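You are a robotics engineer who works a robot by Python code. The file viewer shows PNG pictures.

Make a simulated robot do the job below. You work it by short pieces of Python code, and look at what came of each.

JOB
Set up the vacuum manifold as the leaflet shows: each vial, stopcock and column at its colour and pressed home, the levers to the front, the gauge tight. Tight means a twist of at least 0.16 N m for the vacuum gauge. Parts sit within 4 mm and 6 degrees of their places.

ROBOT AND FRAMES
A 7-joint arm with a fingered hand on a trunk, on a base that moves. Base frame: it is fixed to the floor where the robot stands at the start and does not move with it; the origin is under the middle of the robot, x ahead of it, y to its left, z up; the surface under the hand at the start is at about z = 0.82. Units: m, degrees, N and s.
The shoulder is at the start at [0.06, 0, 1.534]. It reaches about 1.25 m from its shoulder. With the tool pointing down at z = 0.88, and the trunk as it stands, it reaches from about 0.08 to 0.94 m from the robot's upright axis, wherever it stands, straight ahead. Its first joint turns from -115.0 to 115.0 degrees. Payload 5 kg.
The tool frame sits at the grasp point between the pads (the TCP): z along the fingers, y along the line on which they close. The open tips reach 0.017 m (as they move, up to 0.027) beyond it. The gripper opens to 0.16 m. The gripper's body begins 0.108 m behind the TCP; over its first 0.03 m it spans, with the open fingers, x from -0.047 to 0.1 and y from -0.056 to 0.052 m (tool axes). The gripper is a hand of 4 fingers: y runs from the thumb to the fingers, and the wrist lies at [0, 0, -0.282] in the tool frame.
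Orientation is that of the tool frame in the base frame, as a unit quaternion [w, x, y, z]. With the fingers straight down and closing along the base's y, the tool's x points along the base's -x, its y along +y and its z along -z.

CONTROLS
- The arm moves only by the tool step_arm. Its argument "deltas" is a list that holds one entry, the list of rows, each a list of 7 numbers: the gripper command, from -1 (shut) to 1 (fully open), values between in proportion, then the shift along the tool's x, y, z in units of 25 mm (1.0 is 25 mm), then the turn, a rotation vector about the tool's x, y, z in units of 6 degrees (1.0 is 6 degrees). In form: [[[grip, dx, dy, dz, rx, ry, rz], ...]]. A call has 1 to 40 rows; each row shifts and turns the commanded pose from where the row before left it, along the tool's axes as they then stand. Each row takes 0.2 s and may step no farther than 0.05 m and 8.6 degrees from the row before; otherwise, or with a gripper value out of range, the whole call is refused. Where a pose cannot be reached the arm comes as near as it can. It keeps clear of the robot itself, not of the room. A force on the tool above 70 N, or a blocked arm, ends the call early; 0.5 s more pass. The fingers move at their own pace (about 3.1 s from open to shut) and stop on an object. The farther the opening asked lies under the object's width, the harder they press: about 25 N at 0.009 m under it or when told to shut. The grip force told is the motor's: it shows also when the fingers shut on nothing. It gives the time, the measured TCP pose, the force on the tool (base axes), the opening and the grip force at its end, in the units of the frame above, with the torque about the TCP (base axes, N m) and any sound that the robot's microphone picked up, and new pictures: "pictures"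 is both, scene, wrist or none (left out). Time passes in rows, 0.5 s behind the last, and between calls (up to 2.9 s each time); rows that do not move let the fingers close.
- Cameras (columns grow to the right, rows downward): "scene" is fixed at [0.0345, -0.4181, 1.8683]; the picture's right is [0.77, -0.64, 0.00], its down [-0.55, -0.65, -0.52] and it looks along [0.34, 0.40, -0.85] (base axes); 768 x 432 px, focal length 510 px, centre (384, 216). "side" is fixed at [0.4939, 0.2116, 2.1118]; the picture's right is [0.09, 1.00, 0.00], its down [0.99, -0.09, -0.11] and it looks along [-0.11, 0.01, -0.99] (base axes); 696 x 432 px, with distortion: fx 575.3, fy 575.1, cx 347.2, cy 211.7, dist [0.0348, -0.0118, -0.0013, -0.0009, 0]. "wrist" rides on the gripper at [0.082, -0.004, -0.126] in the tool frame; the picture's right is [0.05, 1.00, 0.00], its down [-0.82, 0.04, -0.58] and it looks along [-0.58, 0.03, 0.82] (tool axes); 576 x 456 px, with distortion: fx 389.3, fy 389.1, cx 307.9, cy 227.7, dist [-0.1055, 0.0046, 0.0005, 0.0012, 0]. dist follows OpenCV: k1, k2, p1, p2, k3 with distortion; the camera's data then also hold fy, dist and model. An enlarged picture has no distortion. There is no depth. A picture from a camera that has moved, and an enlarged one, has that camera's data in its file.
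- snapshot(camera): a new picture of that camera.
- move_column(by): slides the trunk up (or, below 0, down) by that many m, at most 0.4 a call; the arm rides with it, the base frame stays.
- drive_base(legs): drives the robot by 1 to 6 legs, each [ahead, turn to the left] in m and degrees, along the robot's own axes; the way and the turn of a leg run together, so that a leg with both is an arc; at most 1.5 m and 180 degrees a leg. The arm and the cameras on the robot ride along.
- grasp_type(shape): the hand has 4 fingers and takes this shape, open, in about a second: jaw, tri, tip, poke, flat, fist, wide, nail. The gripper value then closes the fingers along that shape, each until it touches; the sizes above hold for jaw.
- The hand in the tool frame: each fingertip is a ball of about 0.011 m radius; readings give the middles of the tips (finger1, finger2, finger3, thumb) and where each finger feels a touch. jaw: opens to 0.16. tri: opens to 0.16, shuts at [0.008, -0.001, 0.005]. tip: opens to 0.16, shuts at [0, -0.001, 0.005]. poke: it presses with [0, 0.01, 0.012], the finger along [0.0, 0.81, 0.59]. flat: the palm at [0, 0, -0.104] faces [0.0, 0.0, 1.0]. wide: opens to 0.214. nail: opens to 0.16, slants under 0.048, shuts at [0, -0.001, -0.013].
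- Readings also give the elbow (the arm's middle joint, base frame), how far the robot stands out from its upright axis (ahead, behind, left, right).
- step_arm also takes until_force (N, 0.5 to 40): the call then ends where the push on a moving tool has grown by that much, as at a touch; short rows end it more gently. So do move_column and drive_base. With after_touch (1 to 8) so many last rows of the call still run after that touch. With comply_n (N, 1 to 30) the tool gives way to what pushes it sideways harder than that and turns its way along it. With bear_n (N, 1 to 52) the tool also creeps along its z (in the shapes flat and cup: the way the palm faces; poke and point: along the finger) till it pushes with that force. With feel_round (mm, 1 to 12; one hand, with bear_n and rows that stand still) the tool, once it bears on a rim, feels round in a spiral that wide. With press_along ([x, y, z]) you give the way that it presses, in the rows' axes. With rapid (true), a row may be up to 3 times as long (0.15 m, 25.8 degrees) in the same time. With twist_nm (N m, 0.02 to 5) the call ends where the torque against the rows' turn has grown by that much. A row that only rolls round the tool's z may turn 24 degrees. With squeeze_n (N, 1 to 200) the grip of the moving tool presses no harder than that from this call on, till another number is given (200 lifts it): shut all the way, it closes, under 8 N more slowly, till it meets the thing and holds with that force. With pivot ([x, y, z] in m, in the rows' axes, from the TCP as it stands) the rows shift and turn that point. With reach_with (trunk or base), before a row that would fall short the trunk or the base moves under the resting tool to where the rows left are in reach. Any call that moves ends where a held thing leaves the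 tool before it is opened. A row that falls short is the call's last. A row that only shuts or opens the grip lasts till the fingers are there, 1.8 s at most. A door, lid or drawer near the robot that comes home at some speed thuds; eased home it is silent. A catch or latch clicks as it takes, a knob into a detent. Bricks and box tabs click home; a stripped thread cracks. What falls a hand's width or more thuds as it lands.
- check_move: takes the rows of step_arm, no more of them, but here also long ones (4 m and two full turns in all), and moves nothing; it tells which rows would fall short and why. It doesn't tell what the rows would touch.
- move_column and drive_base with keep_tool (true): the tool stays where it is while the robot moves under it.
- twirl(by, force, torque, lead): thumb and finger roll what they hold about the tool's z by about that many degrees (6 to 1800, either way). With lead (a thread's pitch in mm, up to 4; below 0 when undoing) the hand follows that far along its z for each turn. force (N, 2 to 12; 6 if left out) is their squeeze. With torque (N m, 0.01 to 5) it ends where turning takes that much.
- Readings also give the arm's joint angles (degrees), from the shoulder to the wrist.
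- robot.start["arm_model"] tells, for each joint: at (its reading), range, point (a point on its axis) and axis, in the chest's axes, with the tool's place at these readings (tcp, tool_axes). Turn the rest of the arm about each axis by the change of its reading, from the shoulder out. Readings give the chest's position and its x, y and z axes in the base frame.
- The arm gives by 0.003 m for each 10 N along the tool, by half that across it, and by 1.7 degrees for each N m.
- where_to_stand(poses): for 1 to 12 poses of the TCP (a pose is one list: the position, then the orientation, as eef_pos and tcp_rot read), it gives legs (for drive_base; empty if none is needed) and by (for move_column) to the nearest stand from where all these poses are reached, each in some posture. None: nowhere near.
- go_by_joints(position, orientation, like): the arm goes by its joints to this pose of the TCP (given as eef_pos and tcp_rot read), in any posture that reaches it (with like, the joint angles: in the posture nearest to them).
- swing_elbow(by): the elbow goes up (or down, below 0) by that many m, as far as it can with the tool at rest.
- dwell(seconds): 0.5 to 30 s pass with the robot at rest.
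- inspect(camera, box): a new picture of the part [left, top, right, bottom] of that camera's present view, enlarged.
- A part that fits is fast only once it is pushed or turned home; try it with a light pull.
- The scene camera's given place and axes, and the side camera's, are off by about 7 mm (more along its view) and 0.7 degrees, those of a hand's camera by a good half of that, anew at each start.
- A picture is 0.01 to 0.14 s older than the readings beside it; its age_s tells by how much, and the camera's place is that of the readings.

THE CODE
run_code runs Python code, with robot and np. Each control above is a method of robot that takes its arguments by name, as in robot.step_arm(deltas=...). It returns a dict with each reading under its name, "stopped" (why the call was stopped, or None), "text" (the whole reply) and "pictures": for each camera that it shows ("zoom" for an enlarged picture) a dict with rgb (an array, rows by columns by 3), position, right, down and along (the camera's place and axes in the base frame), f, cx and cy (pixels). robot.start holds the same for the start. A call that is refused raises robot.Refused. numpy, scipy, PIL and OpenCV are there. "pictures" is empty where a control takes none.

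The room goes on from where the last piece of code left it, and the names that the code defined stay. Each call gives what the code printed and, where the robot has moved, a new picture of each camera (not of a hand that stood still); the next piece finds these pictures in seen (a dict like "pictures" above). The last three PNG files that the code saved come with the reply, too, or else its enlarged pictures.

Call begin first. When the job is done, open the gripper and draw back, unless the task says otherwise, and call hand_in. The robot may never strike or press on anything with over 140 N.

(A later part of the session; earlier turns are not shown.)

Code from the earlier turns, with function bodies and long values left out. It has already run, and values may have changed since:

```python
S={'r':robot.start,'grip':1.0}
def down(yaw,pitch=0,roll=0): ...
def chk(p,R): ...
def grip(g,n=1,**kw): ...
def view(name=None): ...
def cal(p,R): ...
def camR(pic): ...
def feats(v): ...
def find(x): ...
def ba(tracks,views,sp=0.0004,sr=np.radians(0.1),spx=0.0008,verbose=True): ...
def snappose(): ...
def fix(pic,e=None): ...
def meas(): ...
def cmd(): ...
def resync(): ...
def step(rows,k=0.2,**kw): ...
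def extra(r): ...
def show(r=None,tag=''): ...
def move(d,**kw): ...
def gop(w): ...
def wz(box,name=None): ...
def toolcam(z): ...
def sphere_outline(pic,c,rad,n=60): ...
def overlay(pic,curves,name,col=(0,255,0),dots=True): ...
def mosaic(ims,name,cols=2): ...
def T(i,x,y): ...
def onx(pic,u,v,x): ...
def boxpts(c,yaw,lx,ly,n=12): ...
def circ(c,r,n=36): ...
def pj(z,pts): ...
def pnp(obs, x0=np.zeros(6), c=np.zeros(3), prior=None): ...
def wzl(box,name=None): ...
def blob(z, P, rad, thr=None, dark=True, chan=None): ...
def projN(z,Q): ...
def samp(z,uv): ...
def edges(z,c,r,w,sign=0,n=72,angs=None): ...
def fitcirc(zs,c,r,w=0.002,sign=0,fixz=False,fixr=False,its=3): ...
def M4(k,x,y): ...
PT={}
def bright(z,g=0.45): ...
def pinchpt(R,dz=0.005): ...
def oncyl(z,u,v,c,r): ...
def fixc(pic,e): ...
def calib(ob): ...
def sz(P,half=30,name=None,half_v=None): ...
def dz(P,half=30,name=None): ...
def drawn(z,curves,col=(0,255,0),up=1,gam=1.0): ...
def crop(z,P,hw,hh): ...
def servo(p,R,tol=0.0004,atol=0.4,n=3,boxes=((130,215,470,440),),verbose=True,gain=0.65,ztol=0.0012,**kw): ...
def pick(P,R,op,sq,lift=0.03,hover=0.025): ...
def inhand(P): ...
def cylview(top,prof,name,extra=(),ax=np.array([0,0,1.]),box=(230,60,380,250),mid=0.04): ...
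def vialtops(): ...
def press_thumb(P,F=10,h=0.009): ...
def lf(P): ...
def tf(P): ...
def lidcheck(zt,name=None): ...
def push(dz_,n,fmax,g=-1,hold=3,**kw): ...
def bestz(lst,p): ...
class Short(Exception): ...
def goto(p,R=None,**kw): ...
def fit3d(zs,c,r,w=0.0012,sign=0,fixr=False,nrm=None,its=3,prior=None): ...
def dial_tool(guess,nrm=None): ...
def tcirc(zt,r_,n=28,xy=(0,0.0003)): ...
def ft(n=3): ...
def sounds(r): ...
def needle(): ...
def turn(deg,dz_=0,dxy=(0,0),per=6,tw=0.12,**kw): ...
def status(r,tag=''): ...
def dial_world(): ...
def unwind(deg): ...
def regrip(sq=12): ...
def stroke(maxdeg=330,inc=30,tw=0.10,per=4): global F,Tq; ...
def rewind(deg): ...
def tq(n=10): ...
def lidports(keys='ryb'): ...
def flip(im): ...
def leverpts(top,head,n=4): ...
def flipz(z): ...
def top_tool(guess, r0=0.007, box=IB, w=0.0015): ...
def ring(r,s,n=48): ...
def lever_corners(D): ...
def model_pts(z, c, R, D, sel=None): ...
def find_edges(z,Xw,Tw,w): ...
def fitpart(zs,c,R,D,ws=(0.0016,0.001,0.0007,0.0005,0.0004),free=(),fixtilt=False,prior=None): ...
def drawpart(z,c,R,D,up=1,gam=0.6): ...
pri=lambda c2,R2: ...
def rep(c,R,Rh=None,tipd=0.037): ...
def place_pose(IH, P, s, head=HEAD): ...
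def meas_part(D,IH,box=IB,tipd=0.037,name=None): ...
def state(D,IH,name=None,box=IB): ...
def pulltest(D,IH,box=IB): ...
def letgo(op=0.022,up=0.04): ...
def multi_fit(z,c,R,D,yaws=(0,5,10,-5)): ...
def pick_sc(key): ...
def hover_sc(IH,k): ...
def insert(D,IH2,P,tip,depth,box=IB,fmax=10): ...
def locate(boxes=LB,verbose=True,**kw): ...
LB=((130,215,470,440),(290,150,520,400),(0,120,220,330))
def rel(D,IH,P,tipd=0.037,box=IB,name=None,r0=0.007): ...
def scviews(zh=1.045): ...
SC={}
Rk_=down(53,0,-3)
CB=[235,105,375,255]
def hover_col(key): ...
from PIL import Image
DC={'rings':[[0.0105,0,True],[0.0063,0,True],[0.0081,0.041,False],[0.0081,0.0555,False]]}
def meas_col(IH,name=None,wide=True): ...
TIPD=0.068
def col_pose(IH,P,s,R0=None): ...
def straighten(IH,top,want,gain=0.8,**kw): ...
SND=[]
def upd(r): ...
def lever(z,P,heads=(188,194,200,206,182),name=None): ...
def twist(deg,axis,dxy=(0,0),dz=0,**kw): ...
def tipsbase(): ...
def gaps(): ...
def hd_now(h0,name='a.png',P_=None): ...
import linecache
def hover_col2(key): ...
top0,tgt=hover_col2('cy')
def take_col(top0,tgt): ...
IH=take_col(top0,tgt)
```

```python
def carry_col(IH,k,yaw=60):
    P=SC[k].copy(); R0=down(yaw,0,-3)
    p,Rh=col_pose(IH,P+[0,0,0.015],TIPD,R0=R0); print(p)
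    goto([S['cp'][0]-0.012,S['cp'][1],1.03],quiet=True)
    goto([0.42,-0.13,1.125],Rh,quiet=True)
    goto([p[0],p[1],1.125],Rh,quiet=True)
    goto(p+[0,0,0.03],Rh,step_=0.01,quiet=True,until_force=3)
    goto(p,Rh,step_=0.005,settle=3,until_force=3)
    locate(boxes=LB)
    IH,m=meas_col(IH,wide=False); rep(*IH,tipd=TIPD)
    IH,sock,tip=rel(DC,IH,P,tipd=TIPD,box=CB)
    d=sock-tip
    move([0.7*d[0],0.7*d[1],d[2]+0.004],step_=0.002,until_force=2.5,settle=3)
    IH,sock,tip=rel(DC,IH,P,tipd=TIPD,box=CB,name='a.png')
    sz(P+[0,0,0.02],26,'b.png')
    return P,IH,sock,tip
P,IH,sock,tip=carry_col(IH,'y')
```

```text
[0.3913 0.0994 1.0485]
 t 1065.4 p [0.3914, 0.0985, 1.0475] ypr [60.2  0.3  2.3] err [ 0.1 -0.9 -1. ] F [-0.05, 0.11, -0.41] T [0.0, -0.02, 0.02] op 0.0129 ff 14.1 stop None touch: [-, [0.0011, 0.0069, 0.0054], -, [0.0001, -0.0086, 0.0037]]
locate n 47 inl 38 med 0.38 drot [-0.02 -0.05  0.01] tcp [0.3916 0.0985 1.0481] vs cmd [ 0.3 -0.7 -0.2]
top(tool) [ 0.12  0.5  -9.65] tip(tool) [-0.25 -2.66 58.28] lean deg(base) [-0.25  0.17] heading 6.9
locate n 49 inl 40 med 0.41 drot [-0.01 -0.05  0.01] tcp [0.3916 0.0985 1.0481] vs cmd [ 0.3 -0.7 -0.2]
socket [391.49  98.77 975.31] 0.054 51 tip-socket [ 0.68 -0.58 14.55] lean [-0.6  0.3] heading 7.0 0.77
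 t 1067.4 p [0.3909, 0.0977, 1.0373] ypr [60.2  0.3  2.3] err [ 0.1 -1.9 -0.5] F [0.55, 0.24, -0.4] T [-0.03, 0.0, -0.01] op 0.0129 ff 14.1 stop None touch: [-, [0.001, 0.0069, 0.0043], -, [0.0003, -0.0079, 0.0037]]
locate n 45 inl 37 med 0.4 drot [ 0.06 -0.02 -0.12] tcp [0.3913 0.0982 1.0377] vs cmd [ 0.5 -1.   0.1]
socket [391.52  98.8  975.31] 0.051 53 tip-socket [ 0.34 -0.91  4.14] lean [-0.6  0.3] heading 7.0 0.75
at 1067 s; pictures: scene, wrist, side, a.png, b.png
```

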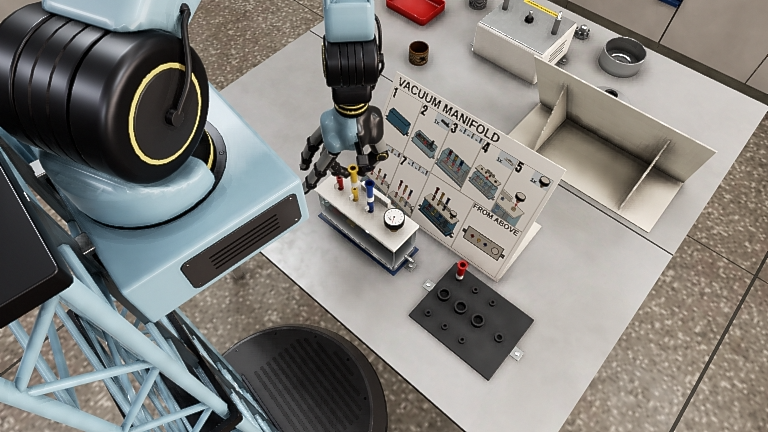

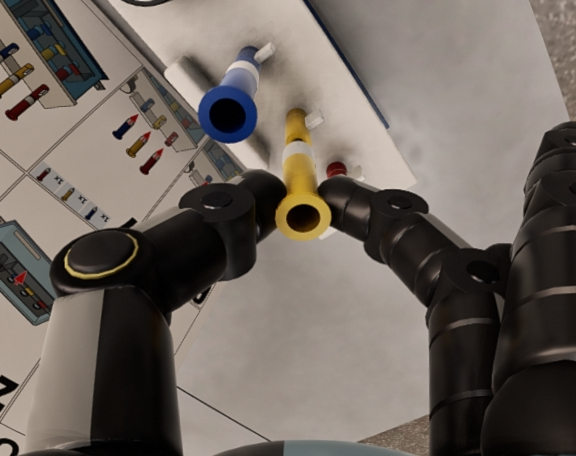

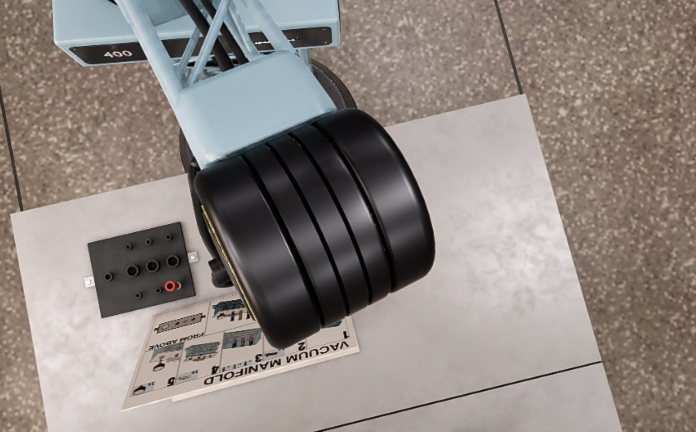

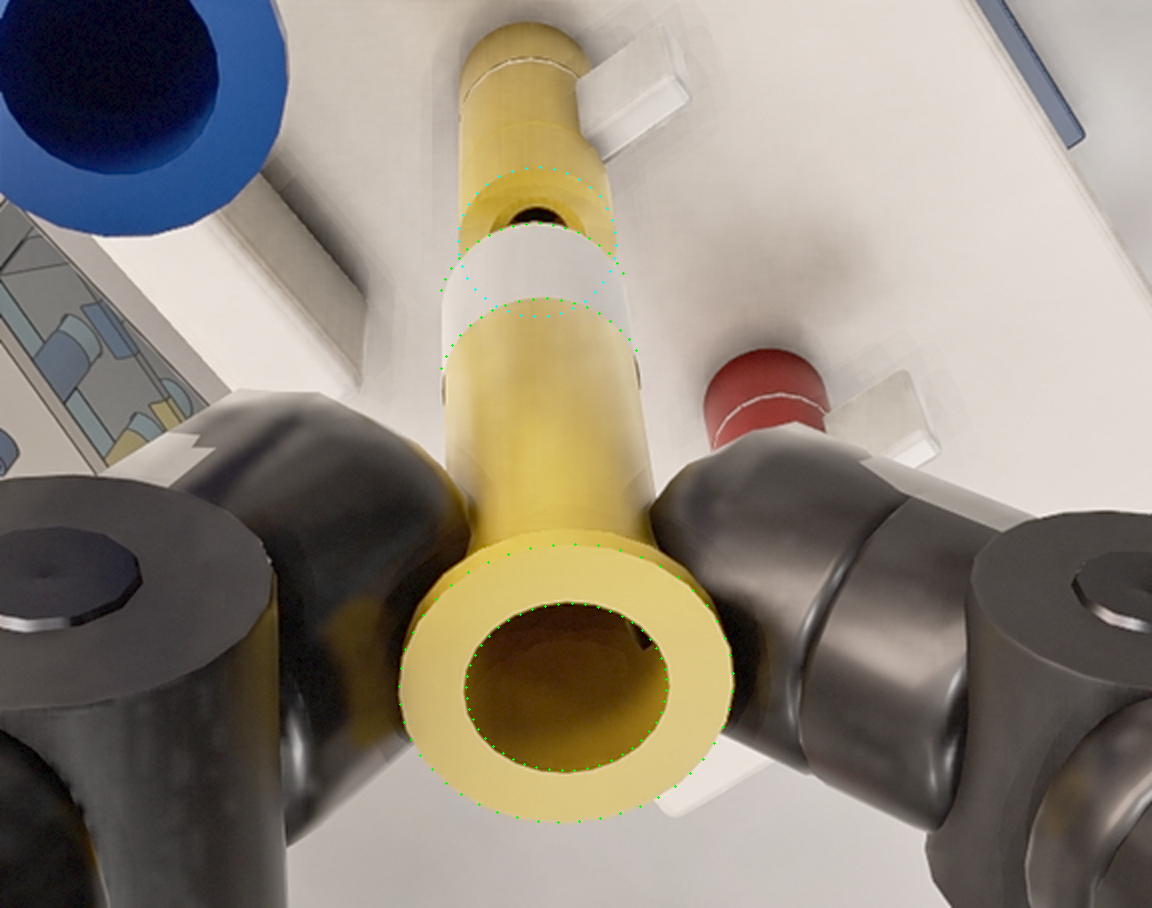

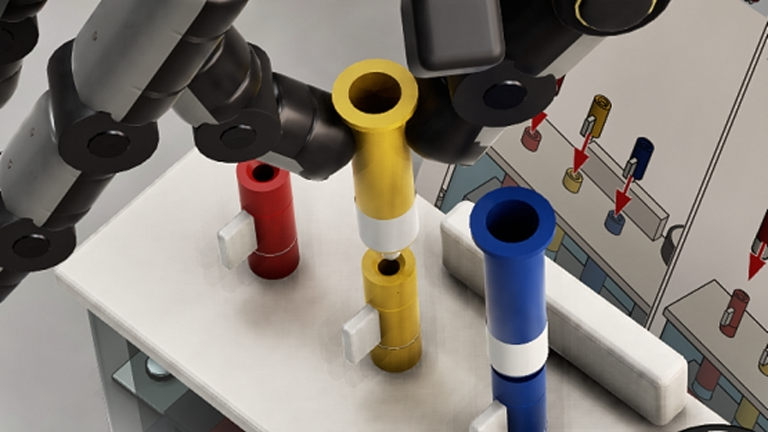

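```python
d=sock-tip
move([0.7*d[0],0.7*d[1],-0.0015],step_=0.001,settle=3,squeeze_n=6)
IH,sock,tip=rel(DC,IH,P,tipd=TIPD,box=CB)
d=sock-tip
if np.hypot(*d[:2])<0.001:
    r=move([0.4*d[0],0.4*d[1],d[2]-0.0055],step_=0.0007,until_force=2,settle=3)
    IH,top=state(DC,IH,name='a.png',box=CB)
    zs=sz(P+[0,0,0.02],26,'b.png')
```

```text
t 1068.5 p [0.3912, 0.0992, 1.0364] ypr [60.2  0.3  2.2] err [ 0.6 -0.7  0.2] F [-0.03, -0.34, -0.01] T [-0.01, 0.02, -0.02] op 0.0117 ff 6.0 stop None touch: [-, [0.0009, 0.007, 0.0058], -, [0.0006, -0.0079, 0.0039]]
locate n 48 inl 38 med 0.49 drot [ 0.02 -0.13 -0.05] tcp [0.3916 0.0985 1.0366] vs cmd [ 0.9 -1.2  0.4]
socket [391.72  98.71 975.31] 0.049 48 tip-socket [ 0.96 -0.98  2.5 ] lean [-1.4  0.8] heading 7.1 0.75
at 1069 s; pictures: scene, wrist, side, 1747_zoom.png, 1748_zoom.png, 1749_zoom.png
```

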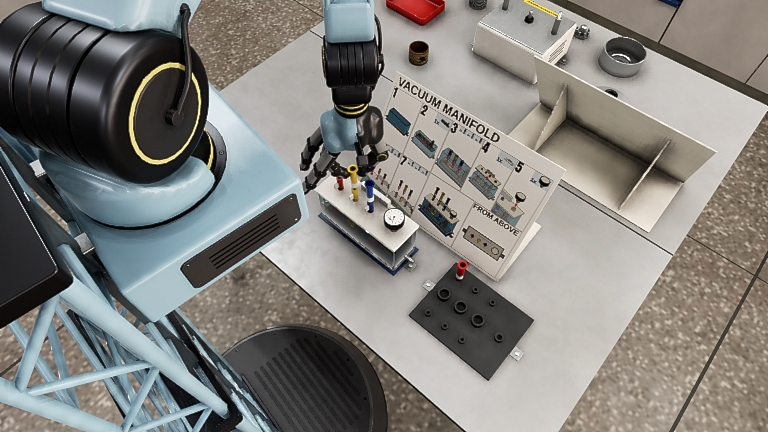

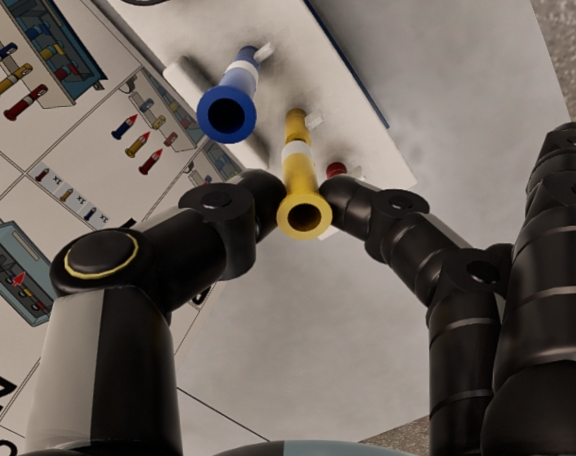

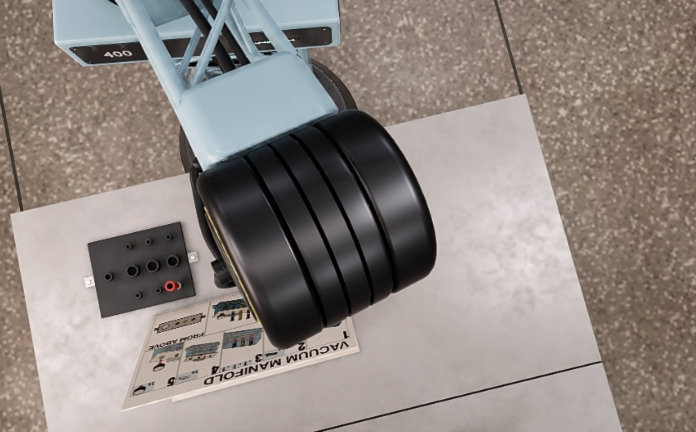

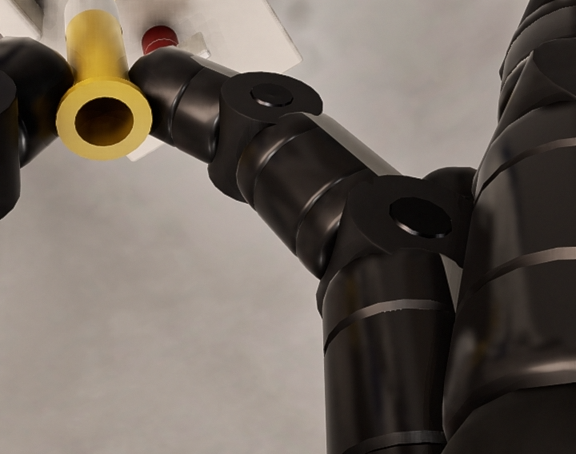

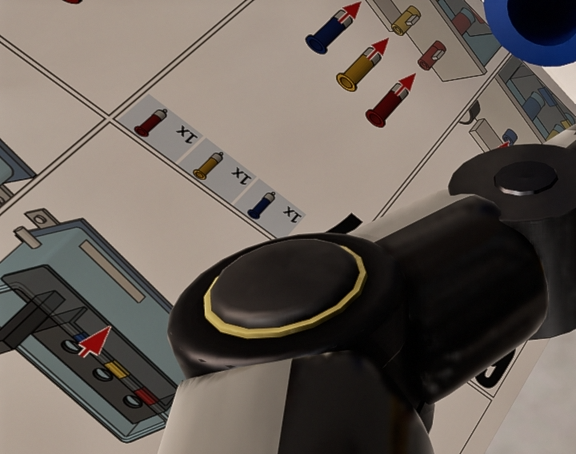

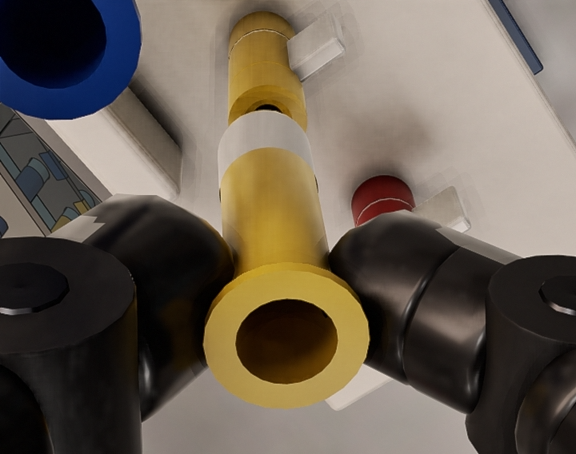

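```python
def align(IH,P,n=3,tol=0.0006):
    for i in range(n):
        IH,sock,tip=rel(DC,IH,P,tipd=TIPD,box=CB)
        Rw=S['vR']@IH[1]; top=tip+Rw[:,2]*TIPD
        if np.hypot(*(tip-sock)[:2])<tol and np.degrees(np.hypot(*Rw[:2,2]))<0.8: break
        if i==n-1: break
        straighten(IH,top,sock,gain=0.75)
    return IH,sock,tip
IH,sock,tip=align(IH,P,n=4)
d=sock-tip
if np.hypot(*d[:2])<0.001:
    r=move([0.4*d[0],0.4*d[1],d[2]-0.0055],step_=0.0007,until_force=2,settle=3)
IH,top=state(DC,IH,name='a.png',box=CB)
zs=sz(P+[0,0,0.02],26,'b.png')
```

```text
locate n 47 inl 38 med 0.44 drot [ 0.03 -0.11 -0.04] tcp [0.3917 0.0985 1.0366] vs cmd [ 1.  -1.2  0.4]
socket [391.77  98.73 975.31] 0.042 49 tip-socket [ 1.04 -1.02  2.54] lean [-1.4  0.8] heading 7.1 0.77
locate n 47 inl 35 med 0.44 drot [ 0.01  0.   -0.08] tcp [0.3922 0.0985 1.0361] vs cmd [ 1. -1. -0.]
socket [391.75  98.56 975.31] 0.051 48 tip-socket [ 0.61 -0.04  1.94] lean [-0.5  0. ] heading 7.1 0.75
locate n 40 inl 33 med 0.39 drot [-0.   -0.   -0.14] tcp [0.3917 0.0989 1.0359] vs cmd [ 0.4 -0.6  0. ]
socket [391.86  98.98 975.31] 0.051 44 tip-socket [-0.78 -0.14  1.81] lean [0.3 0.1] heading 7.0 0.76
locate n 41 inl 31 med 0.42 drot [ 0.   -0.01 -0.13] tcp [0.3916 0.099  1.0359] vs cmd [-0.1 -0.6  0.2]
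socket [391.87  98.99 975.31] 0.05 45 tip-socket [-0.95 -0.08  1.83] lean [0.3 0.1] heading 7.0 0.79
 t 1074.4 p [0.3923, 0.0992, 1.0275] ypr [60.1  0.6  4. ] err [ 0.3 -0.4 -0.9] F [-0.11, 0.29, -0.08] T [0.01, 0.01, 0.02] op 0.0118 ff 6.0 stop None touch: [-, [0.0003, 0.0068, 0.0056], -, [0.0002, -0.0083, 0.004]]
top [ 392.     98.85 1037.41] in hand [ 0.1  0.9 -9.1] lean [ 0.2 -0. ] heading 7.0 fit 0.73
at 1074 s; pictures: scene, wrist, side, a.png, b.png
```

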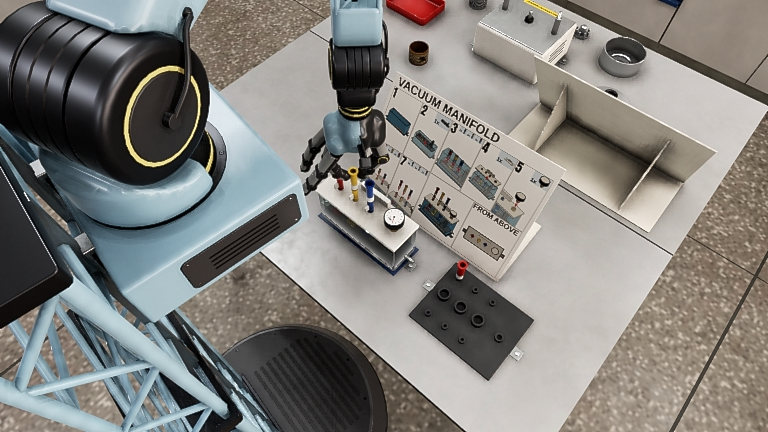

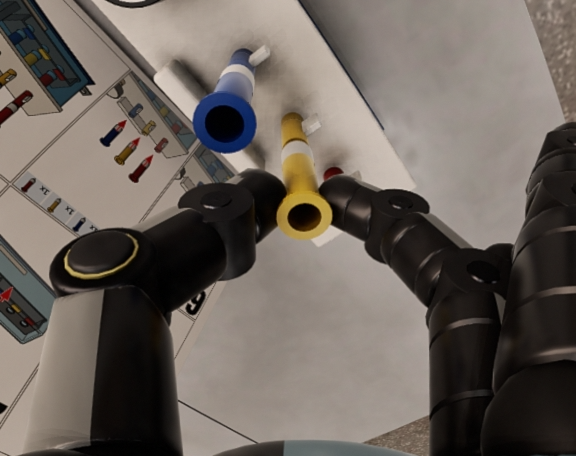

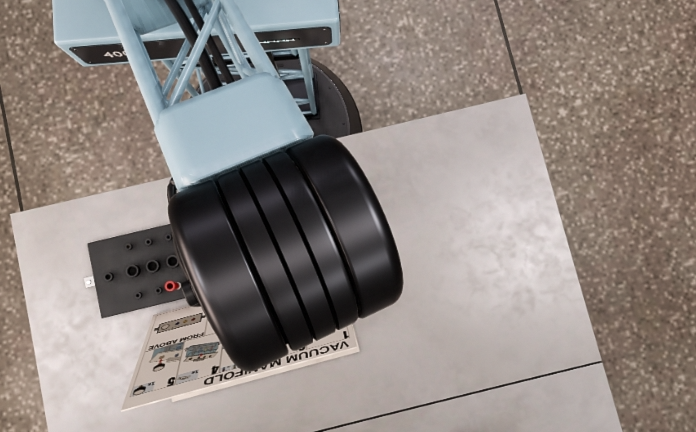

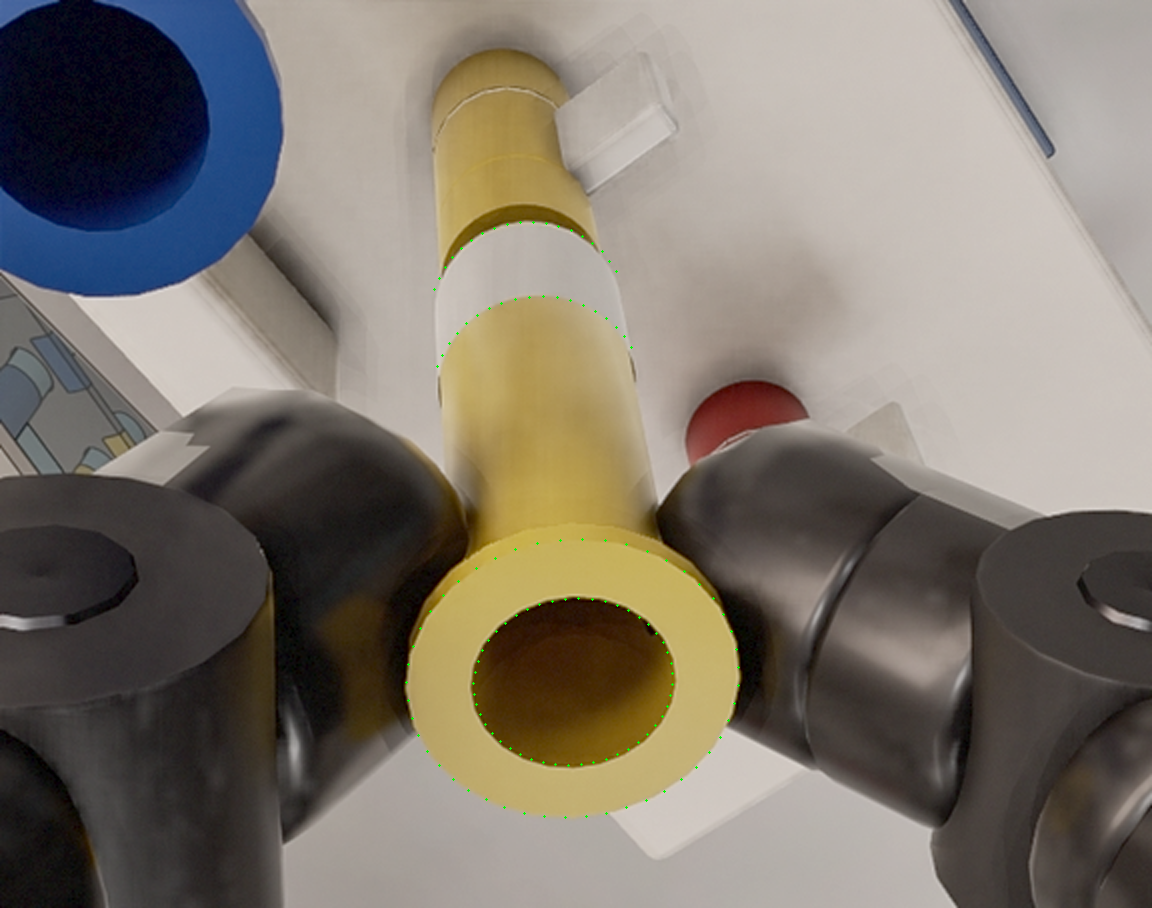

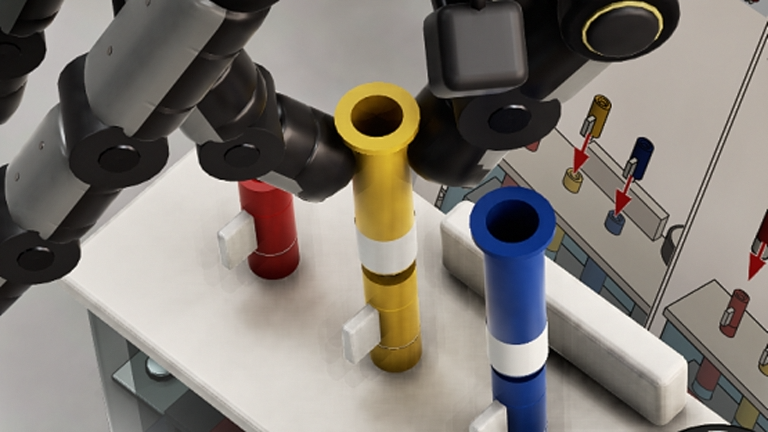

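```python
def col_state(P,name=None,guess=None):
    locate(boxes=LB,verbose=False); z=wz([225,125,385,325]); 
    c0=np.array([P[0],P[1],1.0345]) if guess is None else guess
    best=None
    for dx,dy in [(0,0),(0.002,0),(-0.002,0),(0,0.002),(0,-0.002)]:
        c,R,_,m=fitpart([z],c0+[dx,dy,0],np.eye(3),DC,ws=(0.002,0.0014,0.001,0.0007,0.0005,0.0004))
        if best is None or m<best[2]: best=(c,R,m)
    c,R,m=best; q=c-R[:,2]*0.045
    print('top',np.round(c*1000,2),'lean',np.round(np.degrees(R[:2,2]),2),'fit',round(m,2),'pinch pt',np.round(q*1000,2),'in tool',np.round(S['vR'].T@(q-S['vp'])*1000,2))
    if name: Image.fromarray(drawpart(z,c,R,DC,up=2)).save(name)
    return c,R
r=grip(-1,3,squeeze_n=2); show(r)
r=grip(gop(0.023),3); show(r)
c,R=col_state(P)
Rl_=down(60,0,-3); tg=np.array([c[0],c[1],0.9895])-Rl_@np.array([0,0.0,0.005])
r=goto(tg,Rl_,step_=0.003,until_force=1.5,settle=3)
c,R=col_state(P,'a.png')
zs=sz(P+[0,0,0.02],30,'b.png')
```

```text
t 1075.5 p [0.3924, 0.0992, 1.0275] ypr [60.1  0.5  4. ] err [ 0.3 -0.3 -0.7] F [0.05, -0.12, -0.08] T [-0.01, -0.03, -0.01] op 0.0112 ff 2.0 stop None touch: [-, [0.0007, 0.007, 0.0064], -, [-0.0004, -0.0085, 0.005]]
 t 1077.2 p [0.3923, 0.0992, 1.0275] ypr [60.1  0.5  4. ] err [ 0.2 -0.3 -0.7] F [0.22, 0.19, 0.01] T [-0.01, 0.02, 0.0] op 0.0215 ff 0.1 stop None 
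top [ 392.61   99.47 1033.87] lean [-0.09  0.05] fit 0.68 pinch pt [392.68  99.43 988.87] in tool [-1.09 -2.7  39.31]
 t 1080.4 p [0.3915, 0.0998, 0.9945] ypr [59.9 -0.3  2.9] err [-1.3  0.5  0. ] F [0.32, 0.25, -0.11] T [0.0, -0.01, -0.01] op 0.0216 ff 0.2 stop None 
top [ 392.01   99.12 1033.87] lean [-0.   0.2] fit 0.67 pinch pt [392.01  98.96 988.87] in tool [0.01 1.04 5.79]
at 1080 s; pictures: scene, wrist, side, a.png, b.png
```

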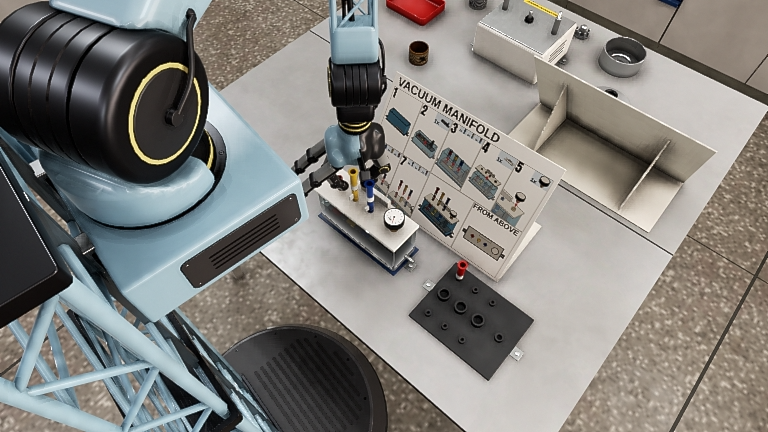

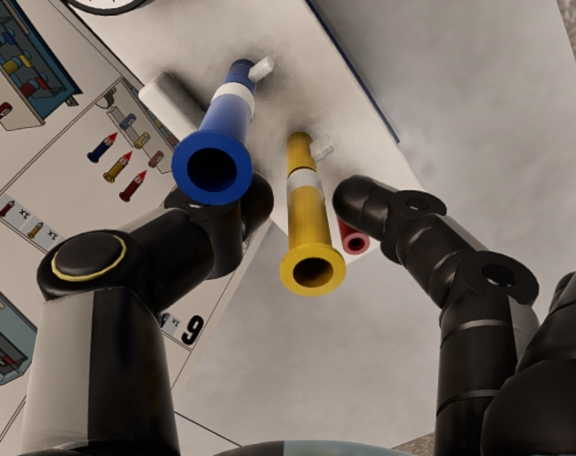

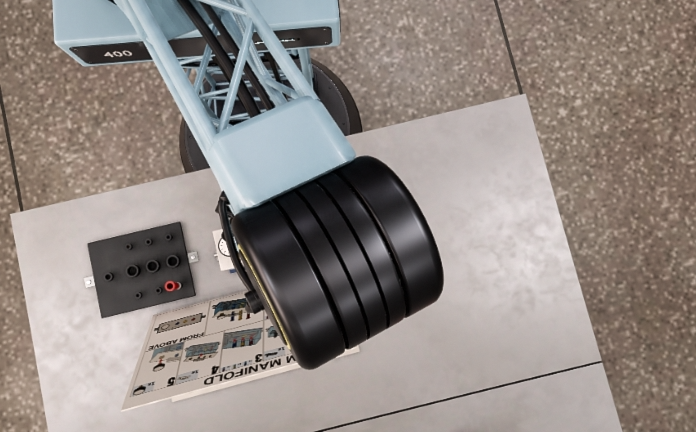

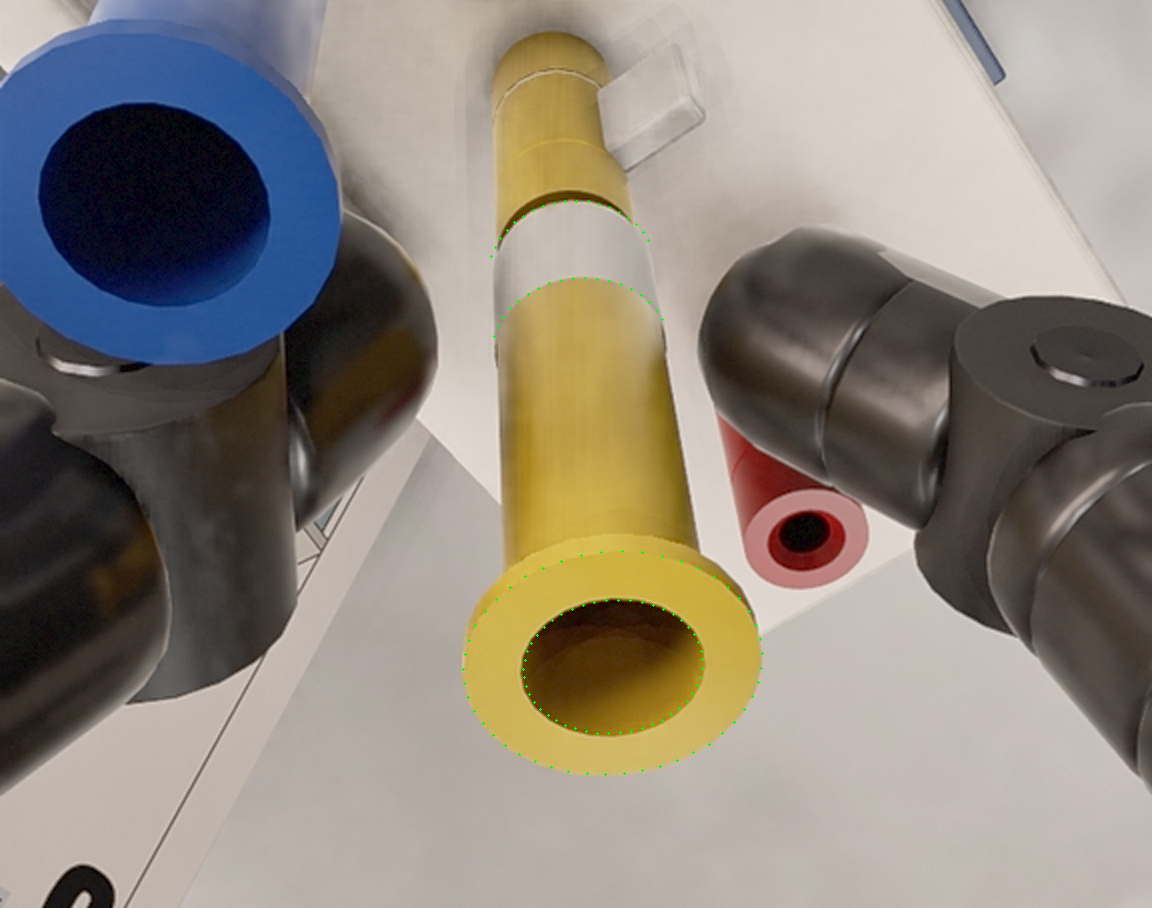

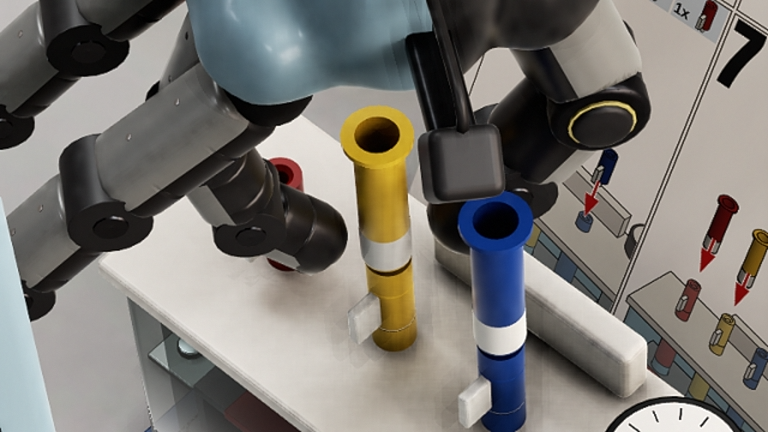

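```python
move(S['cR']@np.array([0,0.0009,0])*[1,1,0],settle=3)
c,R=col_state(P)
r=grip(-1,12,squeeze_n=2); show(r)
c,R=col_state(P,'a.png')
```

```text
t 1081.3 p [0.3921, 0.0988, 0.994] ypr [59.9 -0.3  2.9] err [ 0.3 -1.1 -0.5] F [-0.28, 0.03, 0.06] T [-0.03, -0.04, 0.01] op 0.0216 ff 0.0 stop None 
top [ 392.23   99.77 1033.77] lean [0.17 0.23] fit 0.73 pinch pt [392.1   99.59 988.78] in tool [0.05 0.32 5.85]
 t 1084.5 p [0.3921, 0.0988, 0.994] ypr [59.9 -0.3  2.9] err [ 0.2 -0.9 -0.4] F [-0.15, -0.07, 0.07] T [0.01, -0.01, 0.06] op 0.0104 ff 1.9 stop None touch: [-, [-0.0008, 0.0073, 0.006], -, [-0.0004, -0.0084, 0.0047]]
top [ 393.57   98.94 1034.11] lean [ 0.89 -0.2 ] fit 0.72 pinch pt [392.87  99.1  989.12] in tool [ 0.13 -0.47  5.42]
at 1085 s; pictures: scene, wrist, side, a.png
```

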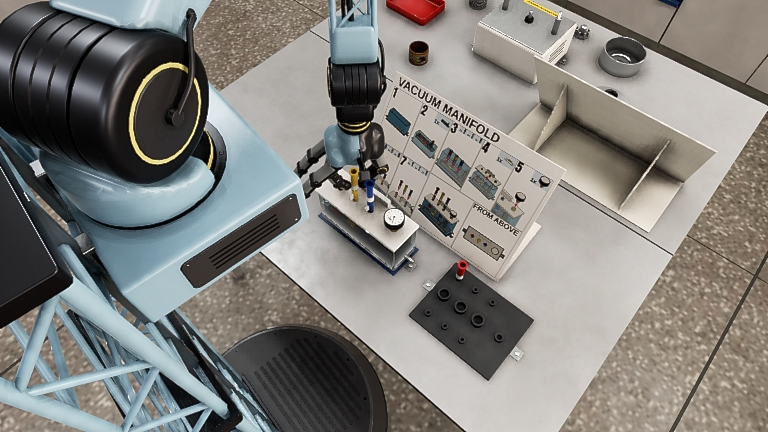

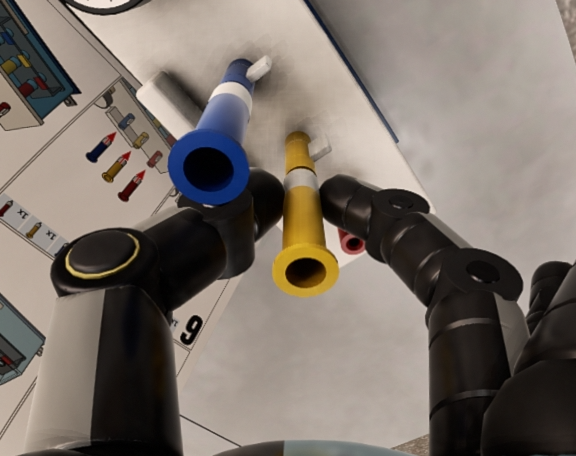

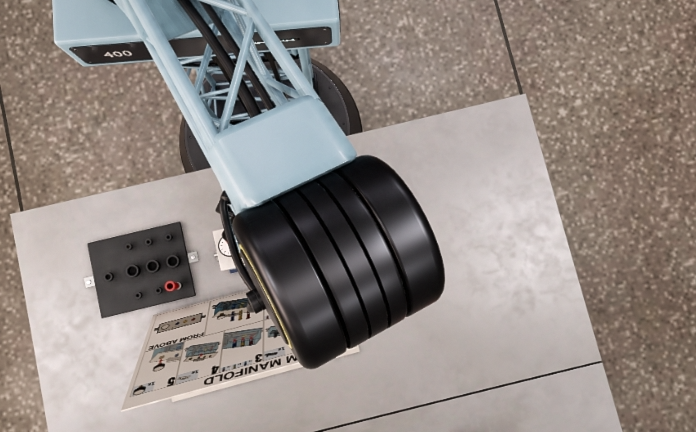

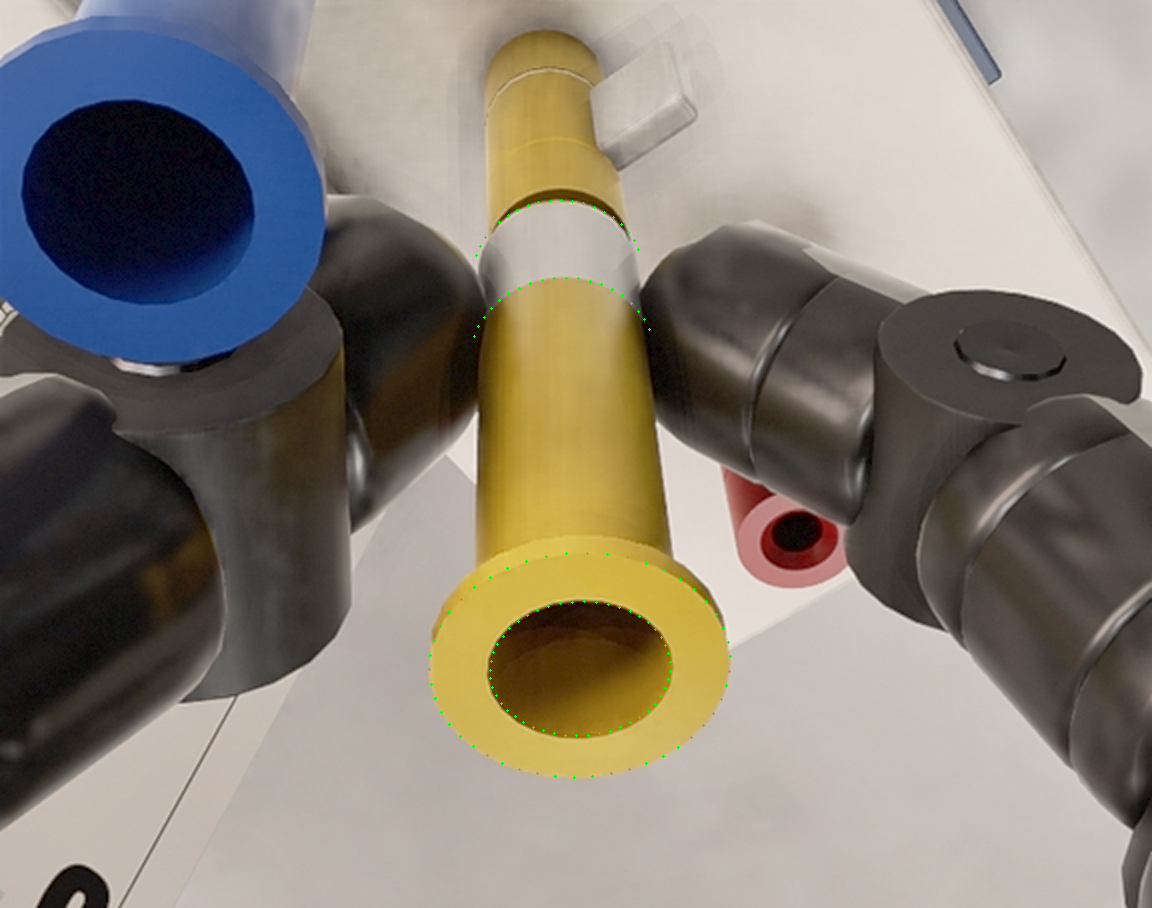

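```python
move(S['cR']@np.array([0,0.0006,0])*[1,1,0],settle=3)
c,R=col_state(P)
def press_snap(n=10,dz_=-0.0005,fmax=3.5,**kw):
    n0=len(SND)
    for i in range(n):
        r=push(dz_,1,99,**kw)
        if len(SND)>n0 or r['mean force'][2]>fmax or r['stopped']: break
    return SND[n0:]
print(press_snap())
c,R=col_state(P,'a.png')
```

```text
t 1085.4 p [0.3905, 0.0994, 0.9951] ypr [59.9 -0.3  2.9] err [-0.8 -0.6  0.7] F [0.19, -0.01, 0.21] T [0.0, 0.0, 0.0] op 0.0104 ff 1.4 stop None touch: [-, [-0.0001, 0.0072, 0.0062], -, [-0.0006, -0.0074, 0.0053]]
top [ 390.51   98.97 1034.14] lean [-0.56 -0.63] fit 0.68 pinch pt [390.95  99.47 989.15] in tool [-0.19  0.17  5.15]
  cmd z 0.994 z 0.995 F [0.34, 0.33, 0.3] T [0.0, 0.01, -0.01]  
  cmd z 0.9935 z 0.9949 F [0.14, 0.12, 0.21] T [0.02, -0.01, 0.01]  
   >>> 1088.1 heard: snap, pop
  cmd z 0.993 z 0.9939 F [0.22, -0.3, 2.26] T [0.01, -0.01, -0.03]  heard: snap, pop
[(1088.1, 'heard: snap, pop')]
top [ 392.1   100.47 1033.34] lean [-0.12  0.45] fit 0.69 pinch pt [392.2  100.12 988.35] in tool [-0.62 -0.13  5.22]
at 1088 s; pictures: scene, wrist, side, a.png
```

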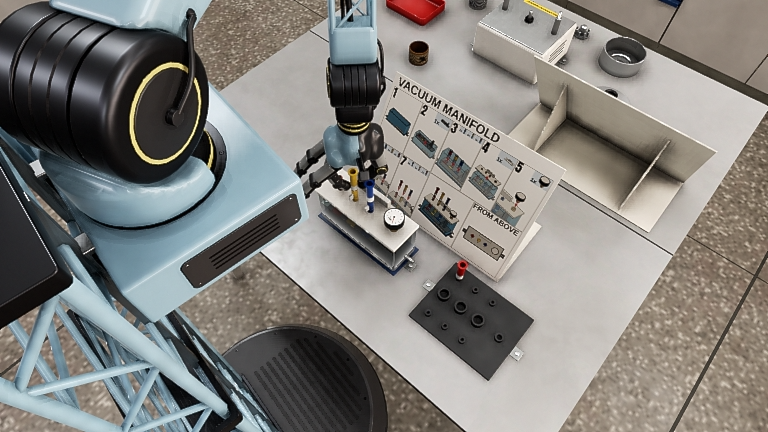

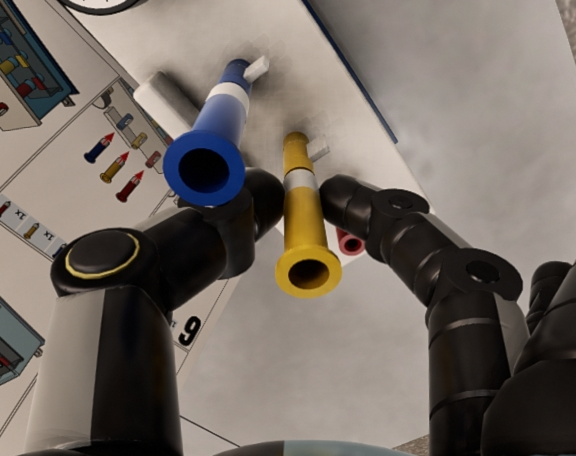

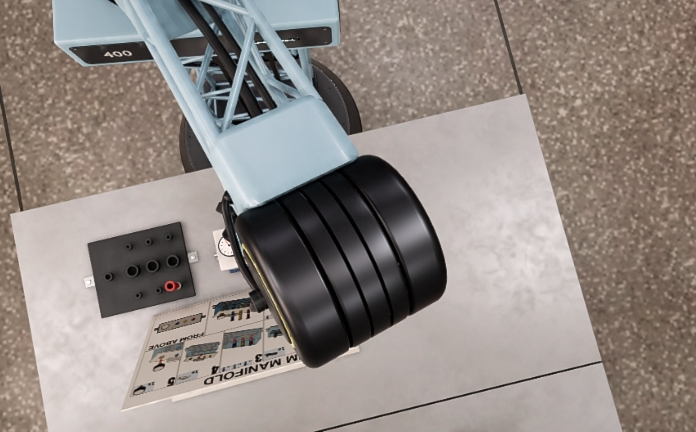

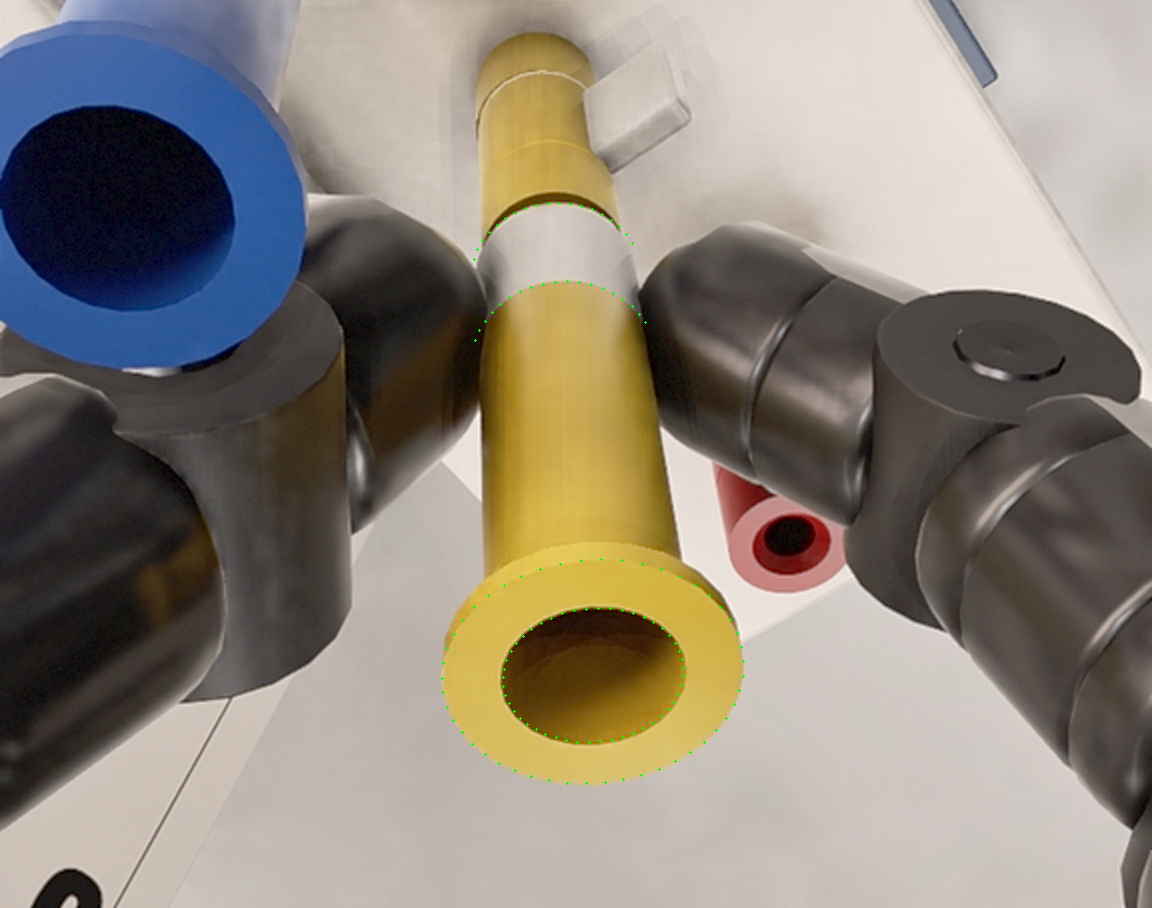

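```python
r=push(0.0005,8,0.9,squeeze_n=3)
c,R=col_state(P,'a.png',guess=np.array([P[0],P[1],1.036]))
zs=sz(P+[0,0,0.0],24,'b.png')
```

```text
cmd z 0.9935 z 0.9939 F [0.06, 0.0, 1.6] T [0.01, 0.01, -0.01]  
  cmd z 0.994 z 0.9941 F [-0.2, -0.17, 0.95] T [0.03, 0.0, 0.0]  
  cmd z 0.9945 z 0.9942 F [-0.15, -0.1, -0.11] T [0.0, 0.02, -0.03]  
  cmd z 0.995 z 0.9942 F [-0.03, -0.02, -0.18] T [-0.02, -0.01, 0.0]  
  cmd z 0.9955 z 0.9948 F [-0.04, -0.22, -0.02] T [-0.02, 0.01, 0.0]  
  cmd z 0.996 z 0.9948 F [-0.37, 0.22, -0.13] T [-0.03, 0.0, 0.01]  
  cmd z 0.9965 z 0.9963 F [-0.02, -0.12, 0.11] T [0.01, 0.0, 0.01]  
  cmd z 0.997 z 0.9968 F [-0.41, -0.04, 0.28] T [0.03, -0.02, 0.02]  
top [ 390.56   99.35 1036.87] lean [-0.56  0.34] fit 0.72 pinch pt [391.    99.08 991.87] in tool [0.33 0.54 5.27]
at 1095 s; pictures: scene, wrist, side, a.png, b.png
```

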